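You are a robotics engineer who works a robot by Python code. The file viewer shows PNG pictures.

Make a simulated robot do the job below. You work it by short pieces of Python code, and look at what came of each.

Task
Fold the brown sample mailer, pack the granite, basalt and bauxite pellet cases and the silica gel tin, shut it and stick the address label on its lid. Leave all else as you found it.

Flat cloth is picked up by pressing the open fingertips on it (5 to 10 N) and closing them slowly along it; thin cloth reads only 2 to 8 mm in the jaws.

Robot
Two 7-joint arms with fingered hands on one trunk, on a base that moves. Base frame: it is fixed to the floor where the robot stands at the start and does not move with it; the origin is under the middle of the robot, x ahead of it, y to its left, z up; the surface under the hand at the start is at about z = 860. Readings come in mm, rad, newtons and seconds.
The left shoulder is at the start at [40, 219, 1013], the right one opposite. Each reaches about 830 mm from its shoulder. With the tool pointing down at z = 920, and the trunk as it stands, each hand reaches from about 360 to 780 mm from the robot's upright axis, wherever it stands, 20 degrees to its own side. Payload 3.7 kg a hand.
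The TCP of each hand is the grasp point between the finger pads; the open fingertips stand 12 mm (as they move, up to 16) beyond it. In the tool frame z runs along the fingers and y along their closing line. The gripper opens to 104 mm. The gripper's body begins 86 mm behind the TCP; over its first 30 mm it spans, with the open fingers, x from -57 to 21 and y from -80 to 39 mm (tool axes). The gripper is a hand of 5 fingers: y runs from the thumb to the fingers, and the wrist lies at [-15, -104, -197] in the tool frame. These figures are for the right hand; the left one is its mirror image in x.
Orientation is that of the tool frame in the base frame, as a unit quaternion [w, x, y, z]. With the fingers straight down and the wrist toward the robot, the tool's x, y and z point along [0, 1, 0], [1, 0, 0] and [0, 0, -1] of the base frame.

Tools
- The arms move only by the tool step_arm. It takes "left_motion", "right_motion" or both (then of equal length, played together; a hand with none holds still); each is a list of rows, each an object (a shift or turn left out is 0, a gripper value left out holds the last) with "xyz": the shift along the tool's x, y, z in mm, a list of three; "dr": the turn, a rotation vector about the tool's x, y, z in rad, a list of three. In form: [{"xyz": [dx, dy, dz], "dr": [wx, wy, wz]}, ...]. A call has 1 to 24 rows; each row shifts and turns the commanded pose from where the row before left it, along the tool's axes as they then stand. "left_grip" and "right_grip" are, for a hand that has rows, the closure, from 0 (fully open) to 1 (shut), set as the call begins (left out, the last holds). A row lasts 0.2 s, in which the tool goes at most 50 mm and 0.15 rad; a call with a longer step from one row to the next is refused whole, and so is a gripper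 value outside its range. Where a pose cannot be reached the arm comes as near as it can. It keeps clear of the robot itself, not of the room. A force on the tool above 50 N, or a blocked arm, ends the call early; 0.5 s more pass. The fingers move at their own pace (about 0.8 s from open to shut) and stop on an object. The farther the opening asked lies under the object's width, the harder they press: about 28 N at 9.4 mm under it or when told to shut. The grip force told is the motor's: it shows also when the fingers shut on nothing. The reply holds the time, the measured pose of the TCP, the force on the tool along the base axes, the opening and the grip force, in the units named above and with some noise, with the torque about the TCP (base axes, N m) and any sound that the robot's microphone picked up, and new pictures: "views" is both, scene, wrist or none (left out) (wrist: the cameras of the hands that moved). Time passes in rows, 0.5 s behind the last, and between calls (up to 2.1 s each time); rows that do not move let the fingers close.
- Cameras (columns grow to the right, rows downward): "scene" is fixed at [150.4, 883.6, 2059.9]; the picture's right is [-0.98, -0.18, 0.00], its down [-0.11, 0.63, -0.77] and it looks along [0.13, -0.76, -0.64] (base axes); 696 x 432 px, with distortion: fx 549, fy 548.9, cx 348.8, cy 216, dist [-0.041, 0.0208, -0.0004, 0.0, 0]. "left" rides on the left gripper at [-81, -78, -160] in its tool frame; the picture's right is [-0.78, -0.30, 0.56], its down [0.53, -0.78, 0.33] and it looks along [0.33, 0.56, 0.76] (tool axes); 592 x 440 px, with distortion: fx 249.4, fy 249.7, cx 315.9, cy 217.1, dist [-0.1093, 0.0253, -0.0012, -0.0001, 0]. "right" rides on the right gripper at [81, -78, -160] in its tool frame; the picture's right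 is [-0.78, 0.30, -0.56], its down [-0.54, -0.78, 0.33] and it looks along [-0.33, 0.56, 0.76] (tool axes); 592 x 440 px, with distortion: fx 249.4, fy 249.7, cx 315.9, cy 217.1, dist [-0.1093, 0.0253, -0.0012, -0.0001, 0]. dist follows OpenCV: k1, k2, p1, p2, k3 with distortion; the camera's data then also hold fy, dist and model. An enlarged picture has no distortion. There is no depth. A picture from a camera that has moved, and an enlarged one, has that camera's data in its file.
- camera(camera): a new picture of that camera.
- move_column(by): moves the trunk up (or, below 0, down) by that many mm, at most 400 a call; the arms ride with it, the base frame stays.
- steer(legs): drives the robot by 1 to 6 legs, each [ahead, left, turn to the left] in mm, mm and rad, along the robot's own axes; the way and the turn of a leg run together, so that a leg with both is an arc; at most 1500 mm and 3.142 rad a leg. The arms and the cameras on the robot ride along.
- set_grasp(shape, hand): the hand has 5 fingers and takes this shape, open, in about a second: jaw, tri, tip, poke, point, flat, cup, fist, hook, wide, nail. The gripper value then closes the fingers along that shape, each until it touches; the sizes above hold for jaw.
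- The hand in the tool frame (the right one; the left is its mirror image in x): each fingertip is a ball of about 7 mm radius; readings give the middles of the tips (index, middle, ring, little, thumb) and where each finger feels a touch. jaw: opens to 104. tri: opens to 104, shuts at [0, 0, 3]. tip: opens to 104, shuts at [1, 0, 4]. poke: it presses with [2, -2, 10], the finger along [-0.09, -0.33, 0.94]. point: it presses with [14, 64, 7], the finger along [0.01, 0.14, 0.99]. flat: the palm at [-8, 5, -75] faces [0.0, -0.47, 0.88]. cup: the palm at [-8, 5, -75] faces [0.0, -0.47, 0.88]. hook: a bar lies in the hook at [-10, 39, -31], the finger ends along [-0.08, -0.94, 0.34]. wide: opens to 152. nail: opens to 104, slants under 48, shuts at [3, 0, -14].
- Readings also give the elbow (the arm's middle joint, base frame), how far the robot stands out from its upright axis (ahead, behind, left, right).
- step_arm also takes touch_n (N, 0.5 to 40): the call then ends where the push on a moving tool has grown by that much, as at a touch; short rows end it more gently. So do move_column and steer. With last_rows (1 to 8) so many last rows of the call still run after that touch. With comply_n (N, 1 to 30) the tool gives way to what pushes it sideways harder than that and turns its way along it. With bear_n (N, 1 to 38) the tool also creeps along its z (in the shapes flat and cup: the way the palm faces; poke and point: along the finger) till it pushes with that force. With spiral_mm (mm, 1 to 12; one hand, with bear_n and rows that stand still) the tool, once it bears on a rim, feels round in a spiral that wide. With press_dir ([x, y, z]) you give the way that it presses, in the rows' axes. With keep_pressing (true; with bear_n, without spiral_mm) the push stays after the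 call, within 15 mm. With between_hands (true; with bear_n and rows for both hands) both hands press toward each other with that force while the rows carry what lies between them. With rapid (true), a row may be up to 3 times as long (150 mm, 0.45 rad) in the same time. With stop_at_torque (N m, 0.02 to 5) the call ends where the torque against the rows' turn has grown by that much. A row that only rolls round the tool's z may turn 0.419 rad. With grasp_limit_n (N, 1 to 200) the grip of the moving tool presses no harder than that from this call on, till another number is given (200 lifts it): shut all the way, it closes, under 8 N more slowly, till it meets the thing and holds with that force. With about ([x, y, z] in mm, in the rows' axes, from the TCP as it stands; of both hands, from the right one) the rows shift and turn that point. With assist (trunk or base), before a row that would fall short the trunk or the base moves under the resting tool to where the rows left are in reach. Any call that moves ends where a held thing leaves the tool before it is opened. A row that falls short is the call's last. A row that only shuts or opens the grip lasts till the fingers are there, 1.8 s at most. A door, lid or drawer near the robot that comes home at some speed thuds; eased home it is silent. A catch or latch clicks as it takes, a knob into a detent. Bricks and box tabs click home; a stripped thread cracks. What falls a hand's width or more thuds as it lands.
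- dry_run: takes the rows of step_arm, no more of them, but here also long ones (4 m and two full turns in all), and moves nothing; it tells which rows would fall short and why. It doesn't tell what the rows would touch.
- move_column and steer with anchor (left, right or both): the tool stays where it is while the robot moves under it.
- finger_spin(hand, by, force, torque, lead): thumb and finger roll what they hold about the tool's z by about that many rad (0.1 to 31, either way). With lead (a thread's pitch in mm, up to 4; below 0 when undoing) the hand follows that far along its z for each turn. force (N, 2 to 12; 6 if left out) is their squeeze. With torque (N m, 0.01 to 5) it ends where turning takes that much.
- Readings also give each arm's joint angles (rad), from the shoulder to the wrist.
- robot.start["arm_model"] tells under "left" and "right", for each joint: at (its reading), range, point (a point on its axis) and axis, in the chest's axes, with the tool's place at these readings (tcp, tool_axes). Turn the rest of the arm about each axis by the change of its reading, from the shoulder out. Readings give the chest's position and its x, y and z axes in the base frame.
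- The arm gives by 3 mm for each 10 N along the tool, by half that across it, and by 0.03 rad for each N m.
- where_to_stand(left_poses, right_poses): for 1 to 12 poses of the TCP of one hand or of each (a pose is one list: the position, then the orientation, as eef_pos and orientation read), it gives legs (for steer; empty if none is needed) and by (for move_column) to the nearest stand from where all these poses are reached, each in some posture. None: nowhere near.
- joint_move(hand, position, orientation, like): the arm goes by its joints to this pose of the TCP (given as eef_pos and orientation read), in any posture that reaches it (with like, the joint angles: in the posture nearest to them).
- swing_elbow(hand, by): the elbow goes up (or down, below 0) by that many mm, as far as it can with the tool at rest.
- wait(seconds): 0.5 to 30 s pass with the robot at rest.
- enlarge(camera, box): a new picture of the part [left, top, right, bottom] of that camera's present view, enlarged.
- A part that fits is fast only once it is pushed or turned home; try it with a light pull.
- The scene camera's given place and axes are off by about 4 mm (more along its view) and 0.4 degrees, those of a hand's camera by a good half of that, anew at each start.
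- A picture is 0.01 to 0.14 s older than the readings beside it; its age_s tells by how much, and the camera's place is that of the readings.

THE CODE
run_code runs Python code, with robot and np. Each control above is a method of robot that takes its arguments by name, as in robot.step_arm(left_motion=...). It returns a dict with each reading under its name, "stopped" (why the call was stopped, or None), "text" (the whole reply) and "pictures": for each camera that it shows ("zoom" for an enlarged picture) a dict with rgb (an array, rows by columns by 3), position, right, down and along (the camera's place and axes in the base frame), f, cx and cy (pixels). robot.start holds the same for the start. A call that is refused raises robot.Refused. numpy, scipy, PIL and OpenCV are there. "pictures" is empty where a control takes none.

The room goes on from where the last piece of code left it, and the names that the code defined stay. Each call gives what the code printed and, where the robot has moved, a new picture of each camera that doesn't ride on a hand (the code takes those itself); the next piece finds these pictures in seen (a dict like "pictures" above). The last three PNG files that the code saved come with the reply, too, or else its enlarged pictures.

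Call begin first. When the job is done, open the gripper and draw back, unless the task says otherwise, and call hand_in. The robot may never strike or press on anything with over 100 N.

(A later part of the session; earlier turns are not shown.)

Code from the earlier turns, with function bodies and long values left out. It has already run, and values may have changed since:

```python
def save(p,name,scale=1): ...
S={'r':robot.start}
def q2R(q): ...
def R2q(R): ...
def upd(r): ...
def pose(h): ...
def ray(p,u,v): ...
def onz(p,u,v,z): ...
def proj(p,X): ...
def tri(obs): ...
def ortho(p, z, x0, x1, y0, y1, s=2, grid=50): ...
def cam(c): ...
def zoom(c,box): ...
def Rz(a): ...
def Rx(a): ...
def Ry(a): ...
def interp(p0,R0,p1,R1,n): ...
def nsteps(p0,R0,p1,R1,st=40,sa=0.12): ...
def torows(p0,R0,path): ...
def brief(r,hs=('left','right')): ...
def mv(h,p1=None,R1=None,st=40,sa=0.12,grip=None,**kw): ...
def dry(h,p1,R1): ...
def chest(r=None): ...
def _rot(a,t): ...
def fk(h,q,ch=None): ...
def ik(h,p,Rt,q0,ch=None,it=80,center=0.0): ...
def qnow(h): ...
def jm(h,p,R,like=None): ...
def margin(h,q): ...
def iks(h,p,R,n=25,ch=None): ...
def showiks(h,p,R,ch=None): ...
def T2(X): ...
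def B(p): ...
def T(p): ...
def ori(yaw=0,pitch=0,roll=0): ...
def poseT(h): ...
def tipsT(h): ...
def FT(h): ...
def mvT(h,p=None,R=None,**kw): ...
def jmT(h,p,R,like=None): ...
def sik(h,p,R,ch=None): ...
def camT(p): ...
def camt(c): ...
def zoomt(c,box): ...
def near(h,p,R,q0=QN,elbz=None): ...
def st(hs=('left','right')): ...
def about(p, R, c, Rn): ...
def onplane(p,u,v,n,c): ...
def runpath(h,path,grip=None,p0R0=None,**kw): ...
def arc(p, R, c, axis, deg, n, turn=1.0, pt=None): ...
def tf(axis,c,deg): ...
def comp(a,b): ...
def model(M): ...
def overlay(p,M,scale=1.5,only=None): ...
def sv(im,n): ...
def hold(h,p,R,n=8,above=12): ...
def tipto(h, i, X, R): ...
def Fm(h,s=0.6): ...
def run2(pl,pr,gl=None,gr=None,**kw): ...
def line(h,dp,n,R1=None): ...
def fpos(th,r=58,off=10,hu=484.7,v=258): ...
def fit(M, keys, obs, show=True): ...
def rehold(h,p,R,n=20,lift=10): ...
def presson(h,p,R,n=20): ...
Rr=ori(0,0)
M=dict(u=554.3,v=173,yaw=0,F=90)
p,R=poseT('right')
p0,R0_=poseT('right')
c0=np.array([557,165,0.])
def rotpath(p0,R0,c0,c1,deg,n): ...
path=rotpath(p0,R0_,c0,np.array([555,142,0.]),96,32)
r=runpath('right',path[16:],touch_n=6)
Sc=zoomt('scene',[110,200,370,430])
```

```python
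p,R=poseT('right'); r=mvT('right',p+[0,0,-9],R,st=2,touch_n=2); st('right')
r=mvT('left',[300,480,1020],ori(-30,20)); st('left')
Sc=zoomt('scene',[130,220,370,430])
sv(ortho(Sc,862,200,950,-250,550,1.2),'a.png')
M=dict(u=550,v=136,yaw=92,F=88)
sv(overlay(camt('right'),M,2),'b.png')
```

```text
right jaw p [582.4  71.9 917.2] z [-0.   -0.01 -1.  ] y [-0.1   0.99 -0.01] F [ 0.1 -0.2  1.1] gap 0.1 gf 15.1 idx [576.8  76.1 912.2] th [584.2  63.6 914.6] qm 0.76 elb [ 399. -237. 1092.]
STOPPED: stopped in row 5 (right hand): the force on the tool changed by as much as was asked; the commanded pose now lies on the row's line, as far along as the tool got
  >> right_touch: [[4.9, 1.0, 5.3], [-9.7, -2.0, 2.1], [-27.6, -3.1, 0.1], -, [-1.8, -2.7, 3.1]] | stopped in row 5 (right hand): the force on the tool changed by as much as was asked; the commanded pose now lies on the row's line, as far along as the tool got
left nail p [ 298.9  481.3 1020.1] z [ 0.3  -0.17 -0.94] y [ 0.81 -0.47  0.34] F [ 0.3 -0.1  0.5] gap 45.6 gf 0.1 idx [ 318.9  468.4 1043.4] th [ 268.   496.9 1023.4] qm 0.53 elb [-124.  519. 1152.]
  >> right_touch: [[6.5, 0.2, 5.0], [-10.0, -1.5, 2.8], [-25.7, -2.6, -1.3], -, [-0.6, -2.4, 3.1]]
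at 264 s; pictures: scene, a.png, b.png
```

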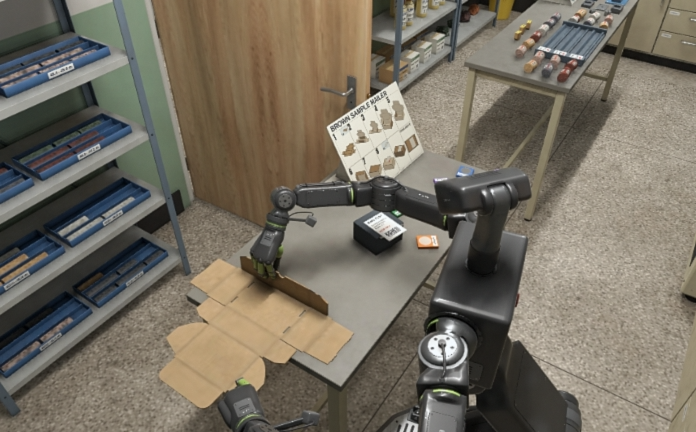

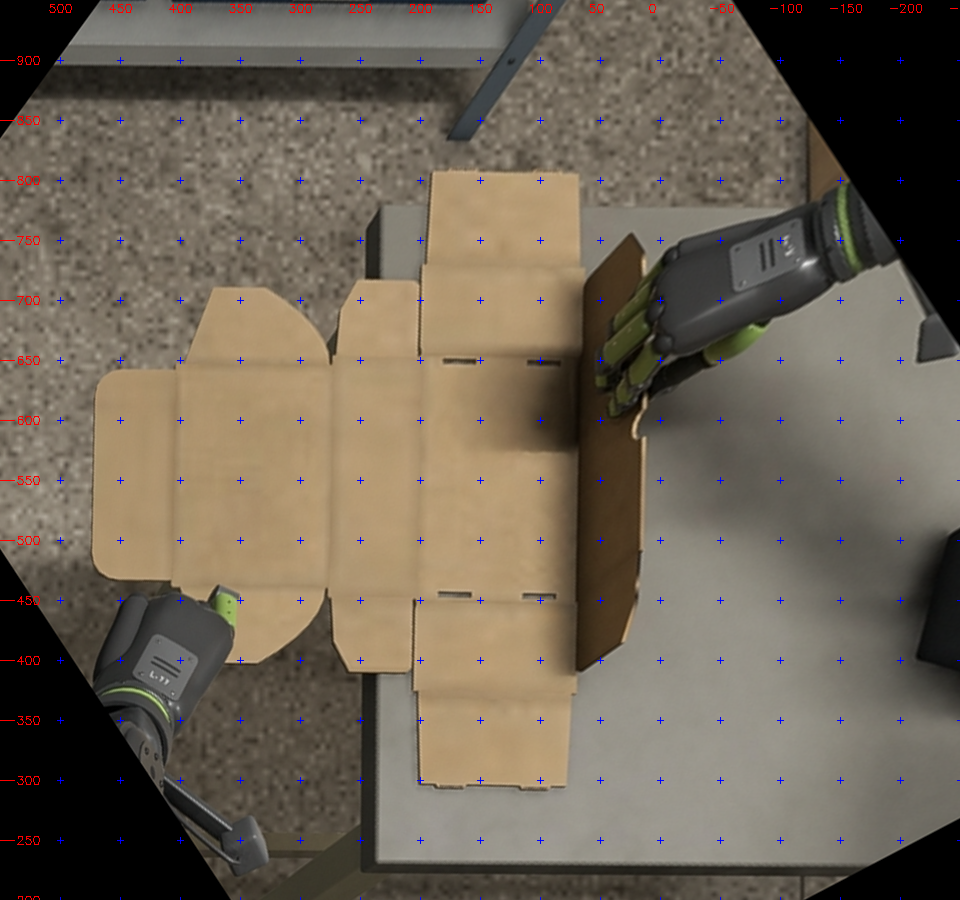

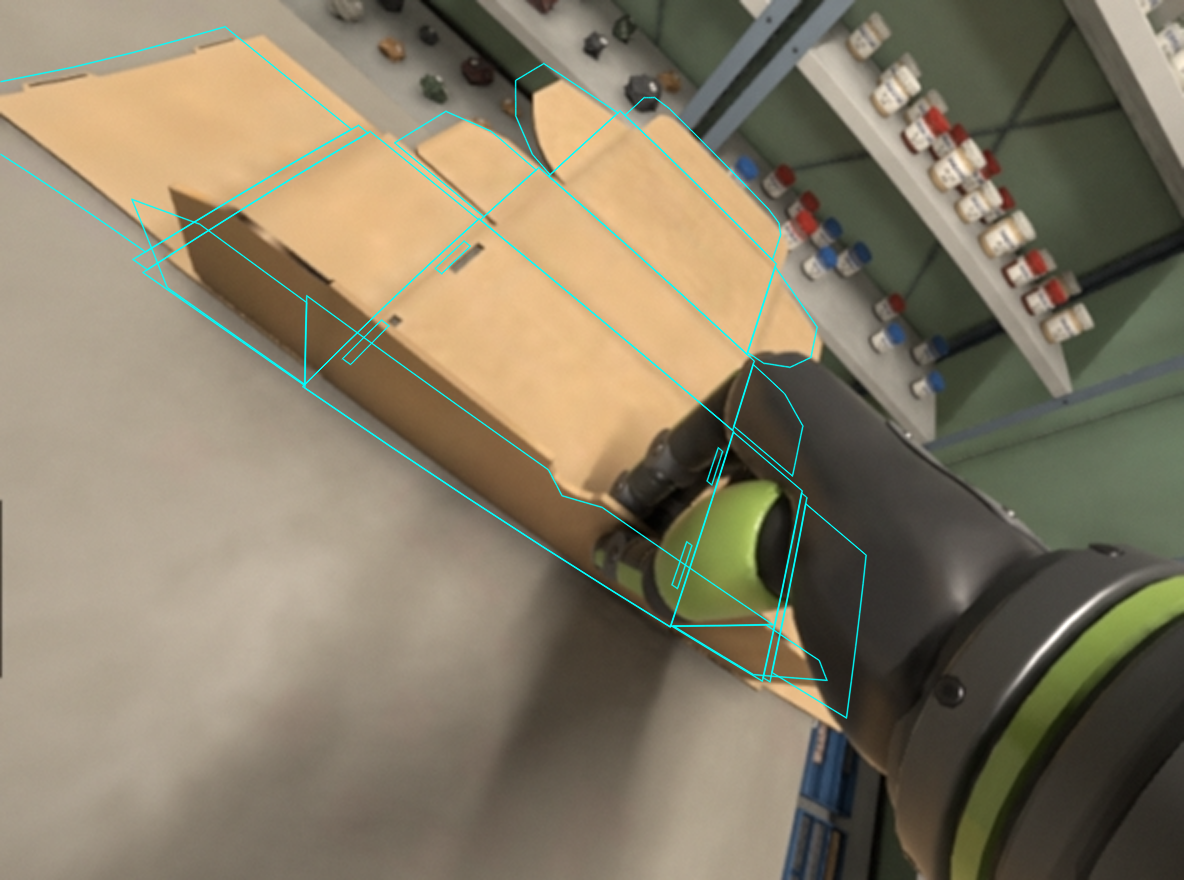

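```python
p,R=poseT('right'); r=mvT('right',p+[0,7,1],Rz(1)@R,st=3)
r=upd(robot.step_arm(right_motion=[{}]*4,right_grip=0.6,grasp_limit_n=200))
p,R=poseT('right'); r=mvT('right',p+[0,0,55],R,st=15); st('right')
upd(robot.set_grasp(shape='flat',hand='left')); print(S['r']['left_fingertips'])
def kpos(th,r=56,off=10.5,hv=214,u=505):
    a=np.radians(th); return np.array([u,hv+r*np.cos(a)+off*np.sin(a),862+r*np.sin(a)-off*np.cos(a)])
def kori(th): return ori(-60,max(55-0.4*th,22))
q=qnow('left')
for th in (0,30,60,90,128):
    q=near('left',tipto('left',1,kpos(th),kori(th)),kori(th),q)
sik('left',tipto('left',1,kpos(0),kori(0)),kori(0))
M=dict(u=551,v=144.5,yaw=89.6,F=88)
sv(overlay(camt('right'),M,2),'b.png')
```

```text
right jaw p [583.8  79.1 973. ] z [ 0. -0. -1.] y [-0.12  0.99 -0.  ] F [ 0.9  0.3 -0.3] gap 41.9 gf 0.1 idx [573.9 106.4 968.4] th [587.4  49.9 969.9] qm 0.67 elb [ 404. -226. 1118.]
[[-10.0, 93.3, -23.5], [10.7, 102.8, -16.6], [33.4, 93.1, -18.9], [55.2, 65.4, -27.2], [-49.1, 51.3, -45.4]]
left [ 0.68   0.612 -0.93   0.701  2.811 -1.328 -2.094] err 0.0 0.000 m 0.05 elb [133. 430. 933.]
left [ 0.726  0.851 -1.011  1.114  2.703 -1.049 -1.859] err 0.0 0.000 m 0.16 elb [ 98. 482. 976.]
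left [ 0.899  0.995 -1.155  1.387  2.504 -0.874 -1.543] err 0.0 0.000 m 0.36 elb [  89.  509. 1024.]
left [ 1.091  1.032 -1.302  1.554  2.281 -0.799 -1.224] err 0.0 0.000 m 0.58 elb [  97.  518. 1057.]
left [ 1.102  0.997 -1.348  1.628  2.21  -0.703 -1.131] err 0.0 0.000 m 0.65 elb [ 107.  513. 1054.]
[ 0.813  0.661 -1.348  0.701  0.037  1.309  0.917] m 0.67 elb [146. 443. 958.] wr [375. 503. 785.]
[ 0.714  0.63  -1.047  0.701 -0.226  1.318  1.011] m 0.67 elb [136. 434. 940.] wr [375. 503. 785.]
[ 0.563  0.486 -0.405  0.701 -0.819  1.422  1.196] m 0.58 elb [128. 400. 905.] wr [375. 503. 785.]
[ 0.534  0.327  0.072  0.701  1.855 -1.574 -1.86 ] m 0.43 elb [138. 363. 887.] wr [375. 503. 785.]
[ 1.039  0.642 -2.011  0.701 -2.541 -1.371 -2.415] m 0.32 elb [176. 445. 993.] wr [375. 503. 785.]
at 269 s; pictures: scene, b.png
```

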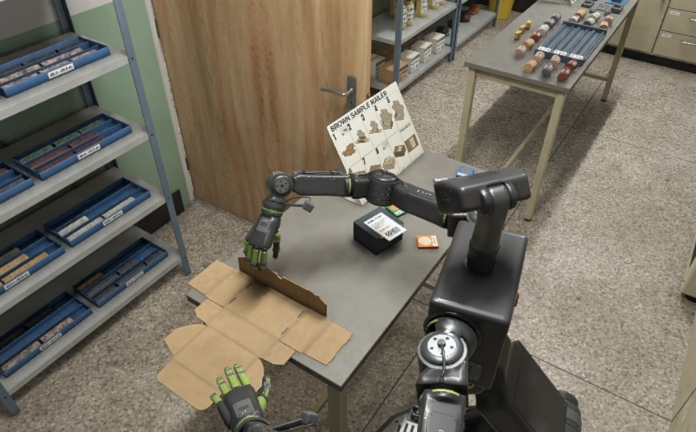

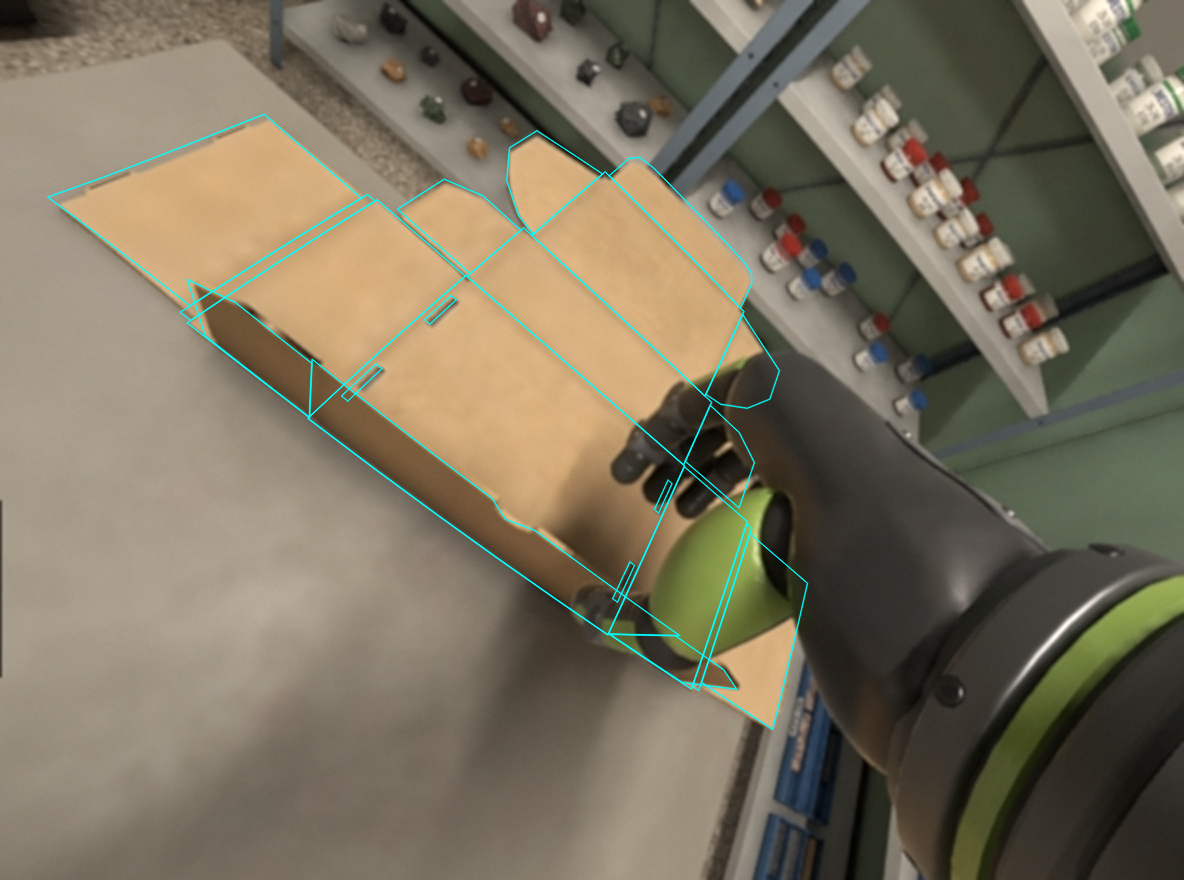

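```python
def kori(th): return ori(np.interp(th,[0,60,128],[-48,-68,-72]),np.interp(th,[0,30,90,128],[53,42,25,20]))
def kpos(th,r=56,off=10.5,hv=213.3,u=490):
    a=np.radians(th); return np.array([u,hv+r*np.cos(a)+off*np.sin(a),862+r*np.sin(a)-off*np.cos(a)])
q=qnow('left'); print(q)
for th in (0,15,30,60,90,128):
    q=near('left',tipto('left',1,kpos(th),kori(th)),kori(th),q)
    p=tipto('left',1,kpos(th),kori(th)); R=kori(th); a=np.radians(th); n=np.array([0,-np.sin(a),np.cos(a)])
    pts=np.vstack([S['r']['left_fingertips'],[[-81,-78,-160],[15,-104,-197],[10,35,-75]]])@R.T+p
    print('   behind the wall plane:',(-(pts-[0,213.3,862])@n).round(0),'cam',pts[5].round())
for pp,R in (([540,150,874],ori(60,5)),([345,185,874],ori(80,5))): near('right',pp,R,qnow('right'))
```

```text
[ 1.412  1.805 -1.332  1.878  2.347 -0.895 -0.895]
left [ 0.37   0.765 -0.708  1.193  2.795 -0.915 -2.076] err 0.0 0.000 m 0.07 elb [ 48. 453. 919.]
   behind the wall plane: [14. 10. 17. 34. 34. 69. 67. 30.] cam [272. 374. 793.]
left [ 0.479  0.849 -0.798  1.231  2.719 -0.932 -1.935] err 0.0 0.000 m 0.14 elb [ 57. 474. 946.]
   behind the wall plane: [12. 11. 21. 44. 31. 78. 97. 39.] cam [280. 397. 830.]
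left [ 0.607  0.903 -0.887  1.253  2.627 -0.972 -1.8  ] err 0.0 0.000 m 0.24 elb [ 70. 488. 971.]
   behind the wall plane: [ 11.  10.  24.  52.  30.  96. 132.  50.] cam [290. 414. 866.]
left [ 0.849  0.901 -1.021  1.224  2.463 -1.122 -1.62 ] err 0.0 0.000 m 0.40 elb [ 105.  494. 1004.]
   behind the wall plane: [ 13.  11.  27.  61.  41. 155. 212.  76.] cam [319. 429. 925.]
left [ 0.983  0.934 -1.116  1.373  2.309 -1.067 -1.405] err 0.0 0.000 m 0.55 elb [ 113.  503. 1030.]
   behind the wall plane: [ 14.  11.  28.  62.  45. 189. 259.  91.] cam [326. 403. 972.]
left [ 1.058  0.895 -1.187  1.445  2.193 -1.035 -1.272] err 0.0 0.000 m 0.67 elb [ 130.  497. 1037.]
   behind the wall plane: [ 16.  11.  23.  49.  45. 197. 264.  93.] cam [335. 367. 986.]
right [ 1.364  0.388 -1.511  1.48   1.153 -0.827  0.347] err 0.0 0.000 m 0.79 elb [ 395. -239. 1077.]
right [ 1.301  0.343 -1.543  1.96   0.965 -0.946  0.53 ] err 0.0 0.000 m 0.55 elb [ 392. -226. 1057.]
at 269 s; pictures: none, as the robot has not moved
```

```python
Rr=ori(55,3)
r=mvT('right',[540,152,975],Rr,grip=1.0); r=mvT('right',[540,152,884],Rr,st=20); presson('right',[540,152,874],Rr,20)
q=np.array([0.8,0.66,-1.3,0.9,0.04,1.1,0.9]); qs=[]
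for X in ([490,269,851],[360,340,835],[340,400,900],[340,420,980]):
    q=near('left',tipto('left',1,X,kori(0)),kori(0),q); qs.append(q)
q=qs[0]
for th in (30,60,90,128): q=near('left',tipto('left',1,kpos(th),kori(th)),kori(th),q)
```

```text
right jaw p [541.3 155.5 874. ] z [ 0.04  0.06 -1.  ] y [0.58 0.81 0.07] F [ 0.3 -2.4 21.2] gap 0.3 gf 27.8 idx [535.6 157.3 871.9] th [545.2 159.6 875.4] qm 0.75 elb [ 400. -230. 1082.]
  >> left_mean force: [-0.07, -0.24, -0.13] | right_mean force: [-0.97, -1.67, 16.17] | right_still pressing with: 20
left [ 0.624  0.87  -1.221  1.169  0.14   0.902  0.786] err 0.0 0.000 m 1.11 elb [ 74. 479. 959.]
left [ 0.347  1.133 -1.16   1.265  0.245  1.134  0.627] err 0.0 0.000 m 0.87 elb [ -9. 512. 993.]
left [ 0.364  1.324 -1.133  1.313  0.275  1.238  0.729] err 0.0 0.000 m 0.77 elb [ -31.  532. 1047.]
left [ 0.417  1.506 -1.087  1.456  0.304  1.222  0.848] err 0.0 0.000 m 0.79 elb [ -51.  540. 1101.]
left [ 0.907  0.971 -1.415  1.23  -0.098  0.921  1.097] err 0.0 0.000 m 1.09 elb [  92.  504. 1015.]
left [ 1.145  0.943 -1.545  1.2   -0.307  1.039  1.315] err 0.0 0.000 m 0.97 elb [ 121.  505. 1050.]
left [ 1.313  0.963 -1.646  1.351 -0.475  0.949  1.529] err 0.0 0.000 m 0.92 elb [ 126.  510. 1081.]
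left [ 1.395  0.913 -1.714  1.425 -0.582  0.887  1.659] err 0.0 0.000 m 0.85 elb [ 143.  503. 1093.]
at 277 s; pictures: scene
```

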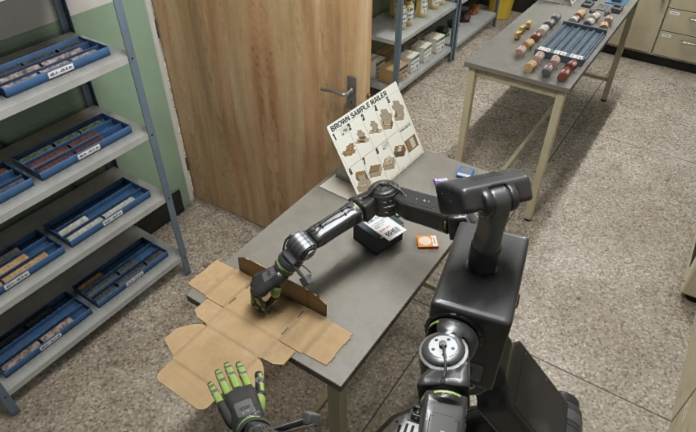

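```python
r=jmT('left',tipto('left',1,[340,420,1000],kori(0)),kori(0),qs[3]); st(); print(qnow('left'))
r=mvT('left',tipto('left',1,[350,370,835],kori(0)),kori(0),st=25); st('left'); print(qnow('left'),tipsT('left').round())
M=dict(u=552,v=144.5,yaw=89.6,F=89)
sv(overlay(camt('left'),M,1.5),'b.png')
```

```text
left flat p [300.1 449.6 903.7] z [ 0.53 -0.59 -0.6 ] y [ 0.4  -0.45  0.8 ] F [-0.2  0.   0.4] gap 0.1 gf 0.1 idx [317.  412.2 995.4] th [267.1 425.5 976.7] qm 0.78 elb [ -54.  536. 1116.]
right jaw p [541.8 155.5 874. ] z [ 0.04  0.05 -1.  ] y [0.58 0.81 0.07] F [-0.5 -1.9 20.1] gap 0.3 gf 27.6 idx [536.  157.3 871.9] th [544.5 158.  876.4] qm 0.75 elb [ 400. -230. 1082.]
  >> right_still pressing with: 20
[ 0.897  1.548 -1.553  1.487  0.328  1.225  0.867]
left flat p [311.4 398.8 740.6] z [ 0.53 -0.6  -0.6 ] y [ 0.4  -0.44  0.8 ] F [-0.3 -0.1 -0.4] gap 0.1 gf 0.2 idx [328.2 361.8 832.5] th [278.3 375.  813.6] qm 0.72 elb [  16.  517. 1017.]
  >> right_still pressing with: 20
[ 0.637  1.161 -1.607  1.159  0.457  1.288  0.541] [[328. 362. 832.]
 [351. 370. 837.]
 [362. 392. 832.]
 [362. 424. 823.]
 [278. 375. 814.]]
at 283 s; pictures: scene, b.png
```

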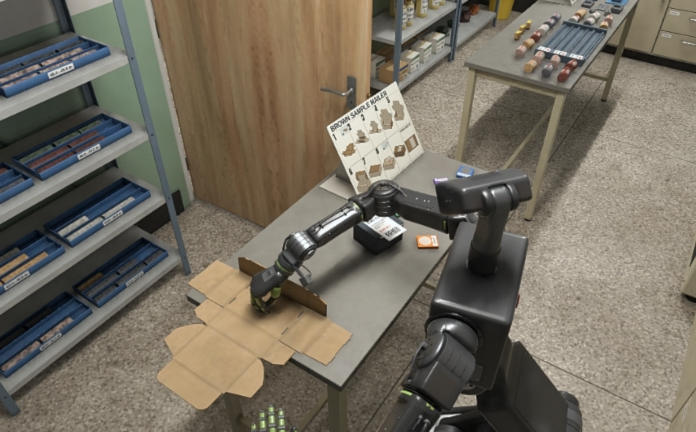

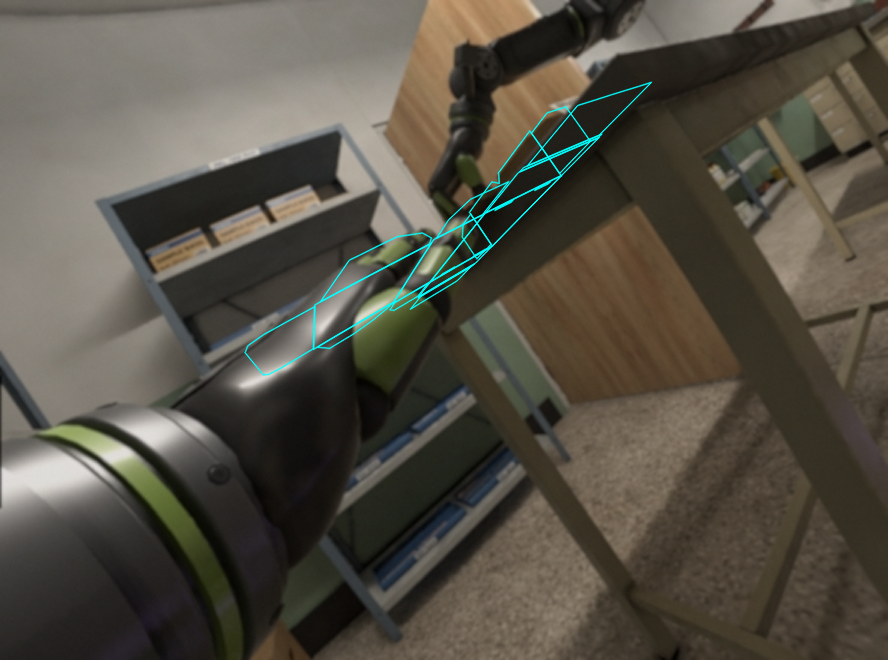

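```python
r=mvT('left',tipto('left',1,[490,300,838],kori(0)),kori(0),st=20,touch_n=3); st('left')
r=mvT('left',tipto('left',1,[490,270,842],kori(0)),kori(0),st=8,touch_n=3); st('left')
def ksweep(a0,a1,step=4,**kw):
    n=max(1,int(np.ceil(abs(a1-a0)/step)))
    return runpath('left',[(tipto('left',1,kpos(a),kori(a)),kori(a)) for a in np.linspace(a0,a1,n+1)[1:]],**kw)
if not r['stopped']:
  for a0 in range(-5,75,20):
    r=ksweep(a0,a0+20,touch_n=9); s_=r['stopped']; print(a0+20,tipsT('left')[1].round(1),Fm('left').round(2),FT('right').round(1),poseT('right')[0].round(1),s_)
    if s_: break
M['K']=72
sv(overlay(camt('right'),M,1.5),'b.png')
sv(overlay(zoomt('scene',[150,220,370,420]),M,1.6),'a.png')
```

```text
left flat p [449.6 330.4 740.3] z [ 0.53 -0.59 -0.61] y [ 0.4  -0.45  0.79] F [-0.3 -0.1 -1.1] gap 0.1 gf 0.0 idx [466.9 292.6 831.8] th [416.9 306.2 813.3] qm 0.93 elb [106. 479. 978.]
  >> right_still pressing with: 20
left flat p [449.9 297.6 745.3] z [ 0.54 -0.59 -0.6 ] y [ 0.4  -0.45  0.8 ] F [-0.2  0.3  0.3] gap 0.1 gf 0.0 idx [466.7 260.  836.9] th [416.8 273.3 818.1] qm 0.94 elb [102. 478. 989.]
  >> right_still pressing with: 20
15 [491.9 270.6 861.7] [-0.06 -0.24 -3.13] [ 0.1 -2.2 20.8] [542.8 155.9 873.7] None
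35 [493.4 266.4 887. ] [-0.75  1.5  -5.76] [-1.4 -3.2 21.3] [542.8 156.1 873.6] None
55 [488.5 254.2 907.1] [ 1.41  2.95 -2.46] [ 0.2 -2.5 20.8] [542.8 156.1 873.6] None
75 [487.5 239.3 912.4] [-0.21  3.14 -1.65] [-0.6 -3.5 20.4] [542.8 156.1 873.6] None
at 301 s; pictures: scene, b.png, a.png
```

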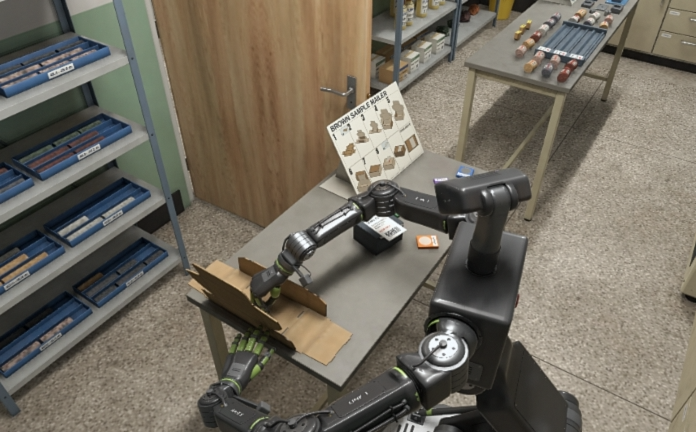

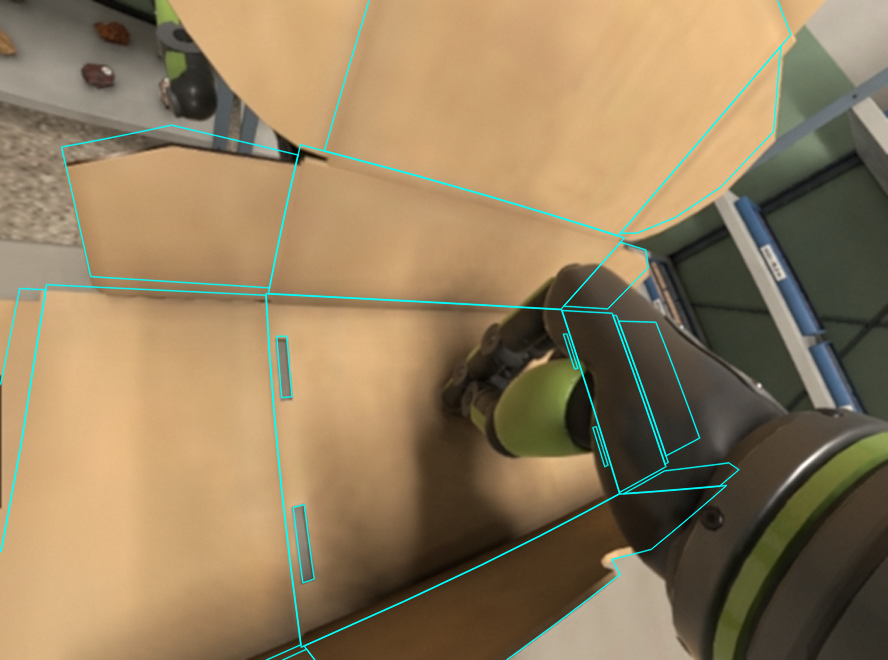

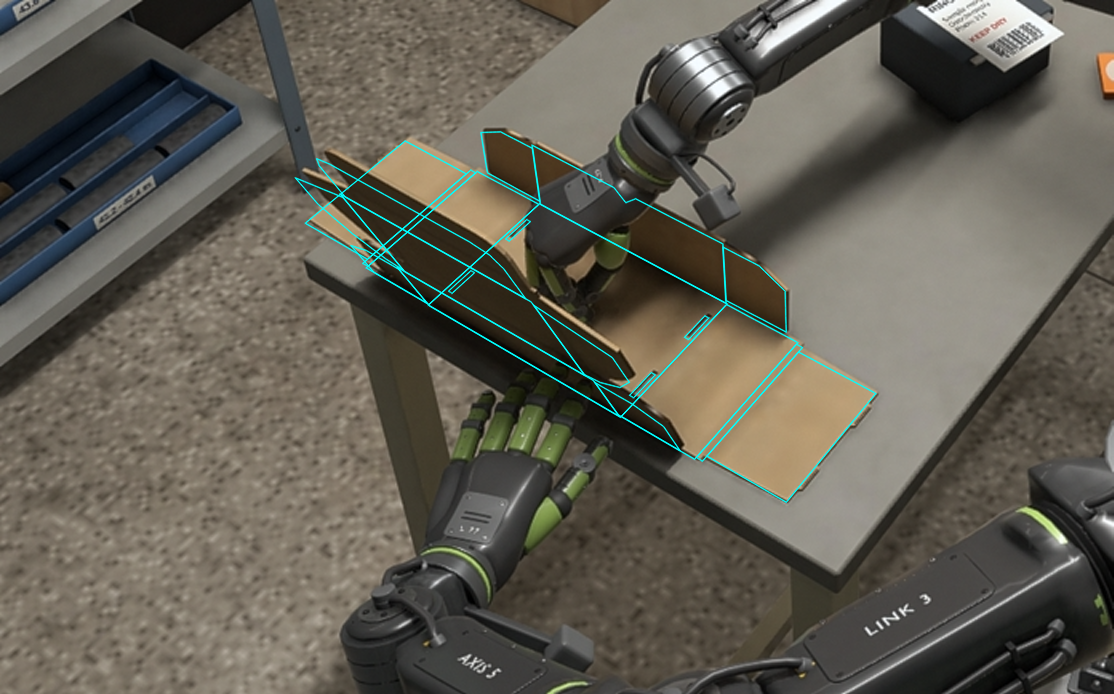

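```python
r=ksweep(75,35,step=5); print(Fm('left').round(2))
p,R=poseT('right'); r=mvT('right',p+[0,0,20],R,st=10); r=mvT('right',p+[0,-10,95],R,st=25); 
Rr=ori(90,0)
r=mvT('right',[505,60,965],Rr,grip=0.0); r=upd(robot.step_arm(right_motion=[{}]*3)); st('right')
r=mvT('right',[505,60,886],Rr,st=8,touch_n=3); st('right')
if not r['stopped']: presson('right',[505,60,874],Rr,14)
print(tipsT('right').round(1))
M['K']=47
sv(overlay(camt('right'),M,1.5),'b.png')
```

```text
[ 0.24  0.09 -0.08]
right jaw p [504.1  59.9 967. ] z [-0.    0.01 -1.  ] y [-0.    1.    0.01] F [-0.1  0.8  0.9] gap 97.1 gf 0.0 idx [498.  116.5 964.3] th [504.3   1.  965.5] qm 0.84 elb [ 386. -304. 1108.]
  >> left_mean force: [0.0, -0.02, 0.19] | right_mean force: [0.08, 0.29, 0.06]
right jaw p [505.7  60.6 883. ] z [ 0. -0. -1.] y [-0.  1. -0.] F [-0.1  0.4  0.1] gap 97.1 gf 0.0 idx [499.7 117.2 879.9] th [505.9   1.7 881.9] qm 0.97 elb [ 377. -305. 1072.]
right jaw p [506.   60.4 872.3] z [ 0.01  0.03 -1.  ] y [-0.    1.    0.03] F [-1.7 -4.5 13.7] gap 97.0 gf 0.2 idx [499.9 117.1 871. ] th [506.4   1.6 869.3] qm 0.97 elb [ 376. -310. 1061.]
  >> left_mean force: [0.09, -0.13, -0.15] | right_mean force: [-2.76, -2.57, 12.3] | right_still pressing with: 14 | right_touch: [-, [-7.4, 60.7, 11.8], -, -, -]
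[[499.9 117.1 871. ]
 [517.3 118.7 869.1]
 [533.8 118.9 874.5]
 [548.  115.8 893.1]
 [506.4   1.6 869.3]]
at 319 s; pictures: scene, b.png
```

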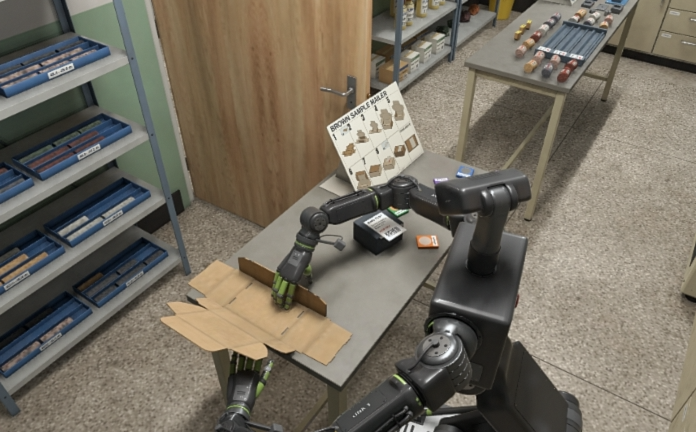

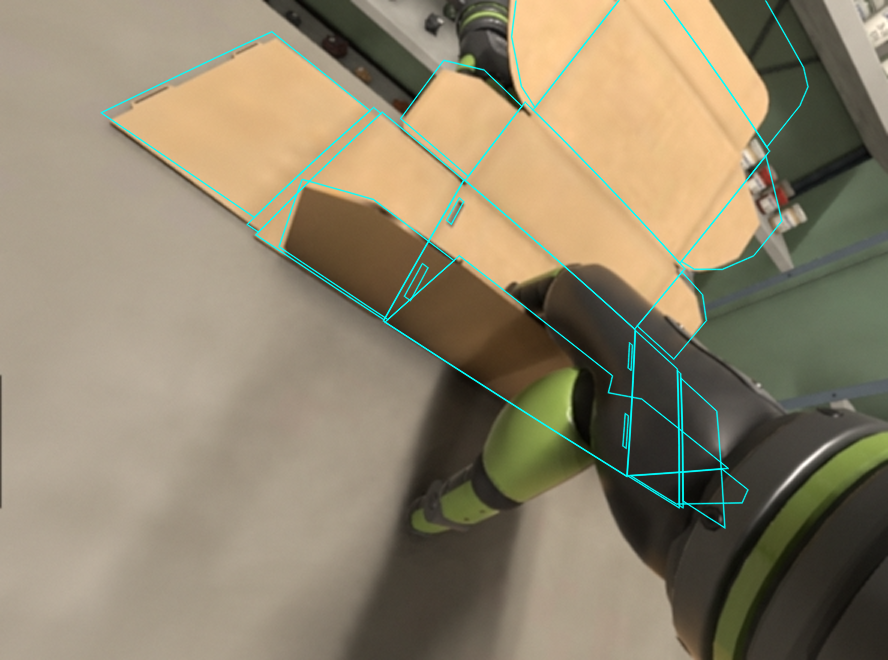

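```python
for a0,a1 in ((35,70),(70,90),(90,105),(105,115)):
    r=ksweep(a0,a1,touch_n=9); s_=r['stopped']; print(a1,tipsT('left')[1].round(1),Fm('left').round(2),FT('right').round(1),tipsT('right')[1].round(1),s_)
    if s_: break
M['K']=115
sv(overlay(camt('right'),M,1.5),'b.png')
sv(overlay(zoomt('scene',[150,200,370,400]),{**M,'v':141},1.6),'a.png')
```

```text
70 [488.9 242.5 907.5] [ 0.5   2.16 -1.89] [-2.7 -5.5 13. ] [518.2 120.9 871.1] None
90 [490.3 225.1 916.6] [-0.83  2.49  0.15] [-1.6 -2.8 12.1] [516.1 122.1 870.6] None
105 [489.3 207.9 916.9] [0.18 2.69 1.03] [-2.6 -2.6 14.4] [516.6 120.5 870.9] None
115 [490.3 198.3 923.5] [0.06 2.31 0.67] [-0.5 -3.2 14.1] [517.1 120.3 870.7] None
at 333 s; pictures: scene, b.png, a.png
```

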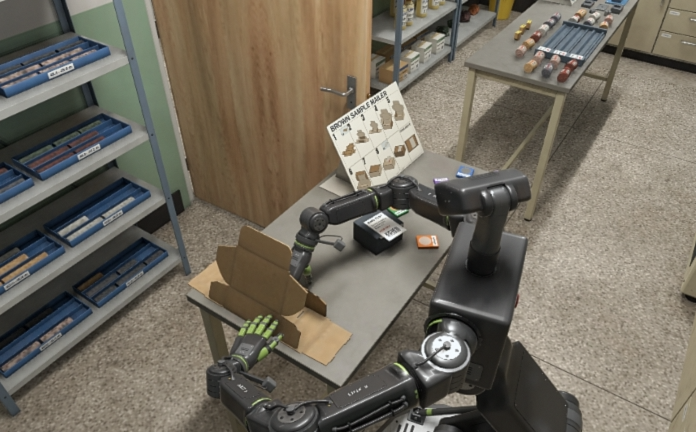

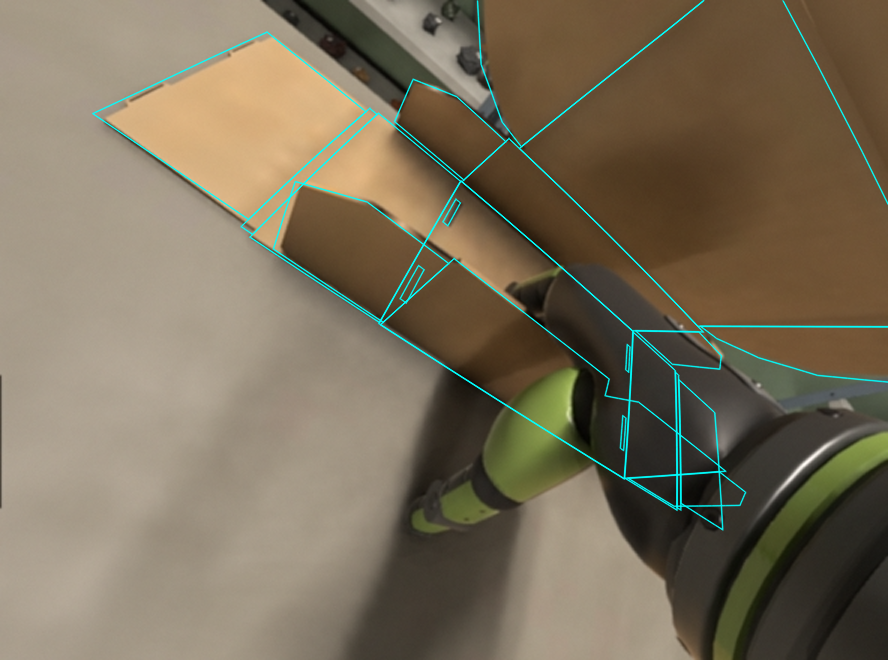

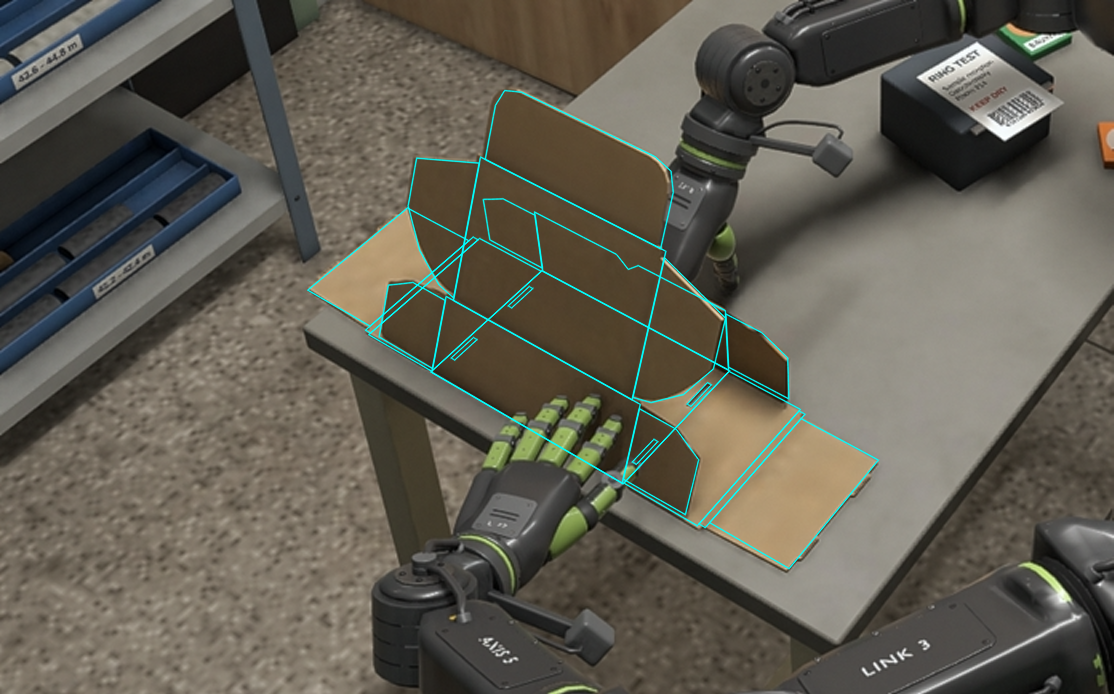

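```python
r=ksweep(115,124,step=3,touch_n=4); print(tipsT('left')[1].round(1),Fm('left').round(2),FT('right').round(1),r['stopped'])
Za=zoomt('scene',[190,190,370,370]); 
r=ksweep(124,70,step=4); Fm('left',1.5)
Zb=zoomt('scene',[190,190,370,370]); 
sv(overlay(Za,{**M,'v':141,'K':124},1.5),'a.png'); sv(overlay(Zb,{**M,'v':141,'K':86},1.5),'b.png')
```

```text
[488.2 191.5 911.9] [0.48 1.83 1.83] [-1.5 -1.5 14.3] None
at 343 s; pictures: scene, a.png, b.png
```

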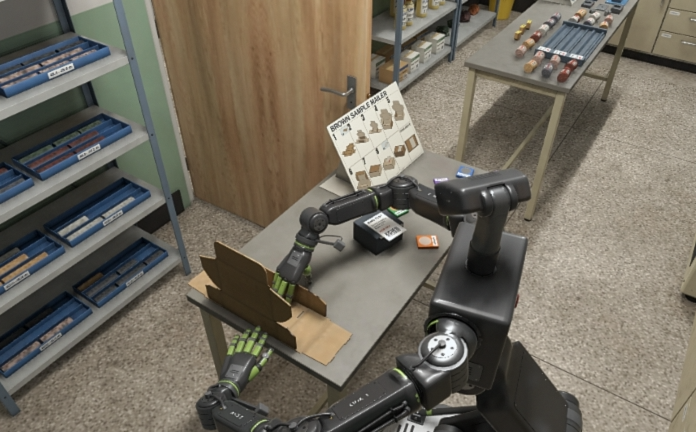

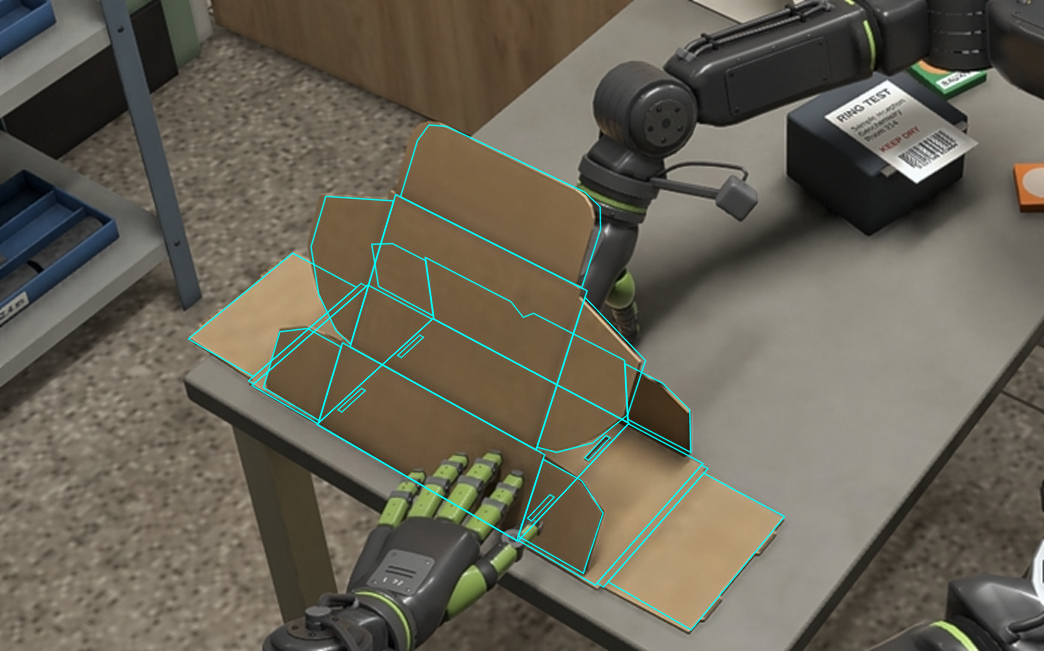

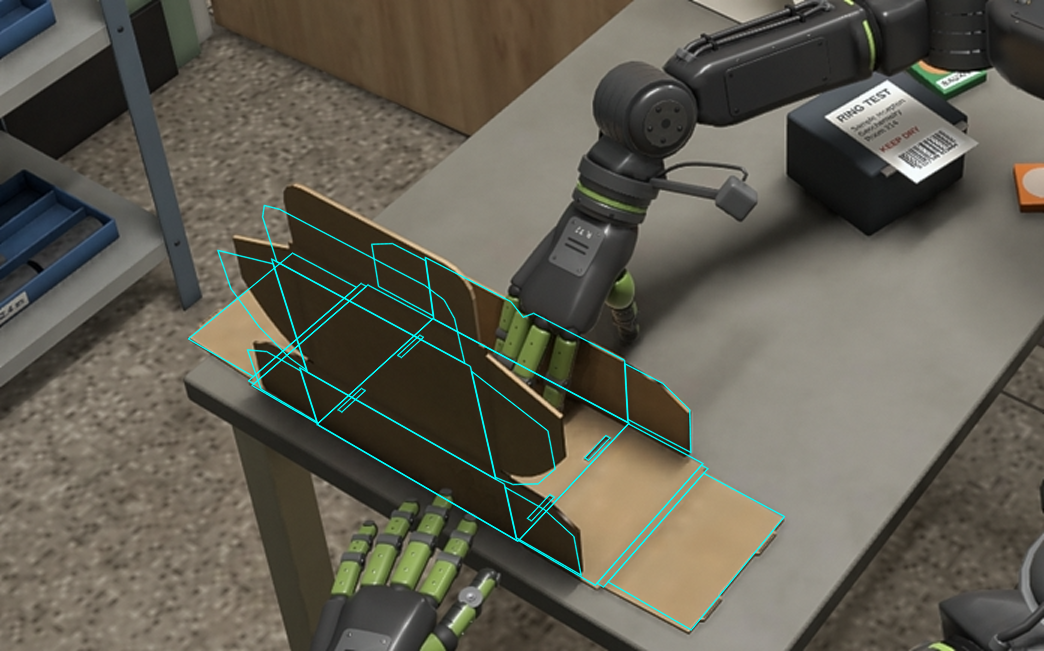

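```python
r=mvT('left',tipto('left',1,[430,340,930],kori(70)),kori(70),st=25)
r=mvT('left',[330,500,1000],ori(-50,25)); st('left')
p,R=poseT('right'); r=mvT('right',p+[0,0,20],R,st=10); r=mvT('right',p+[0,0,100],R,st=25)
Rr=ori(90,0); r=mvT('right',[583,74.5,972],Rr,grip=0.55); st('right')
M.update(K=91.5,u=552.5)
sv(overlay(camt('right'),M,2),'b.png')
sv(overlay(camt('left'),M,2),'a.png')
```

```text
left flat p [330.2 499.7 998.4] z [ 0.27 -0.33 -0.91] y [ 0.58 -0.69  0.42] F [-0.3 -0.2 -1. ] gap 0.2 gf 0.2 idx [ 370.3  435.6 1056.8] th [ 319.   450.3 1064.9] qm 0.77 elb [ -49.  541. 1137.]
  >> right_still pressing with: 14 | right_touch: [-, [-7.2, 61.7, 11.0], -, -, -]
right jaw p [584.7  73.9 970.2] z [ 0.  0. -1.] y [-0.  1.  0.] F [ 0.  -0.3  0.1] gap 55.4 gf 0.0 idx [578.7 105.9 965.4] th [584.2  38.6 967.3] qm 0.74 elb [ 398. -244. 1112.]
at 352 s; pictures: scene, b.png, a.png
```

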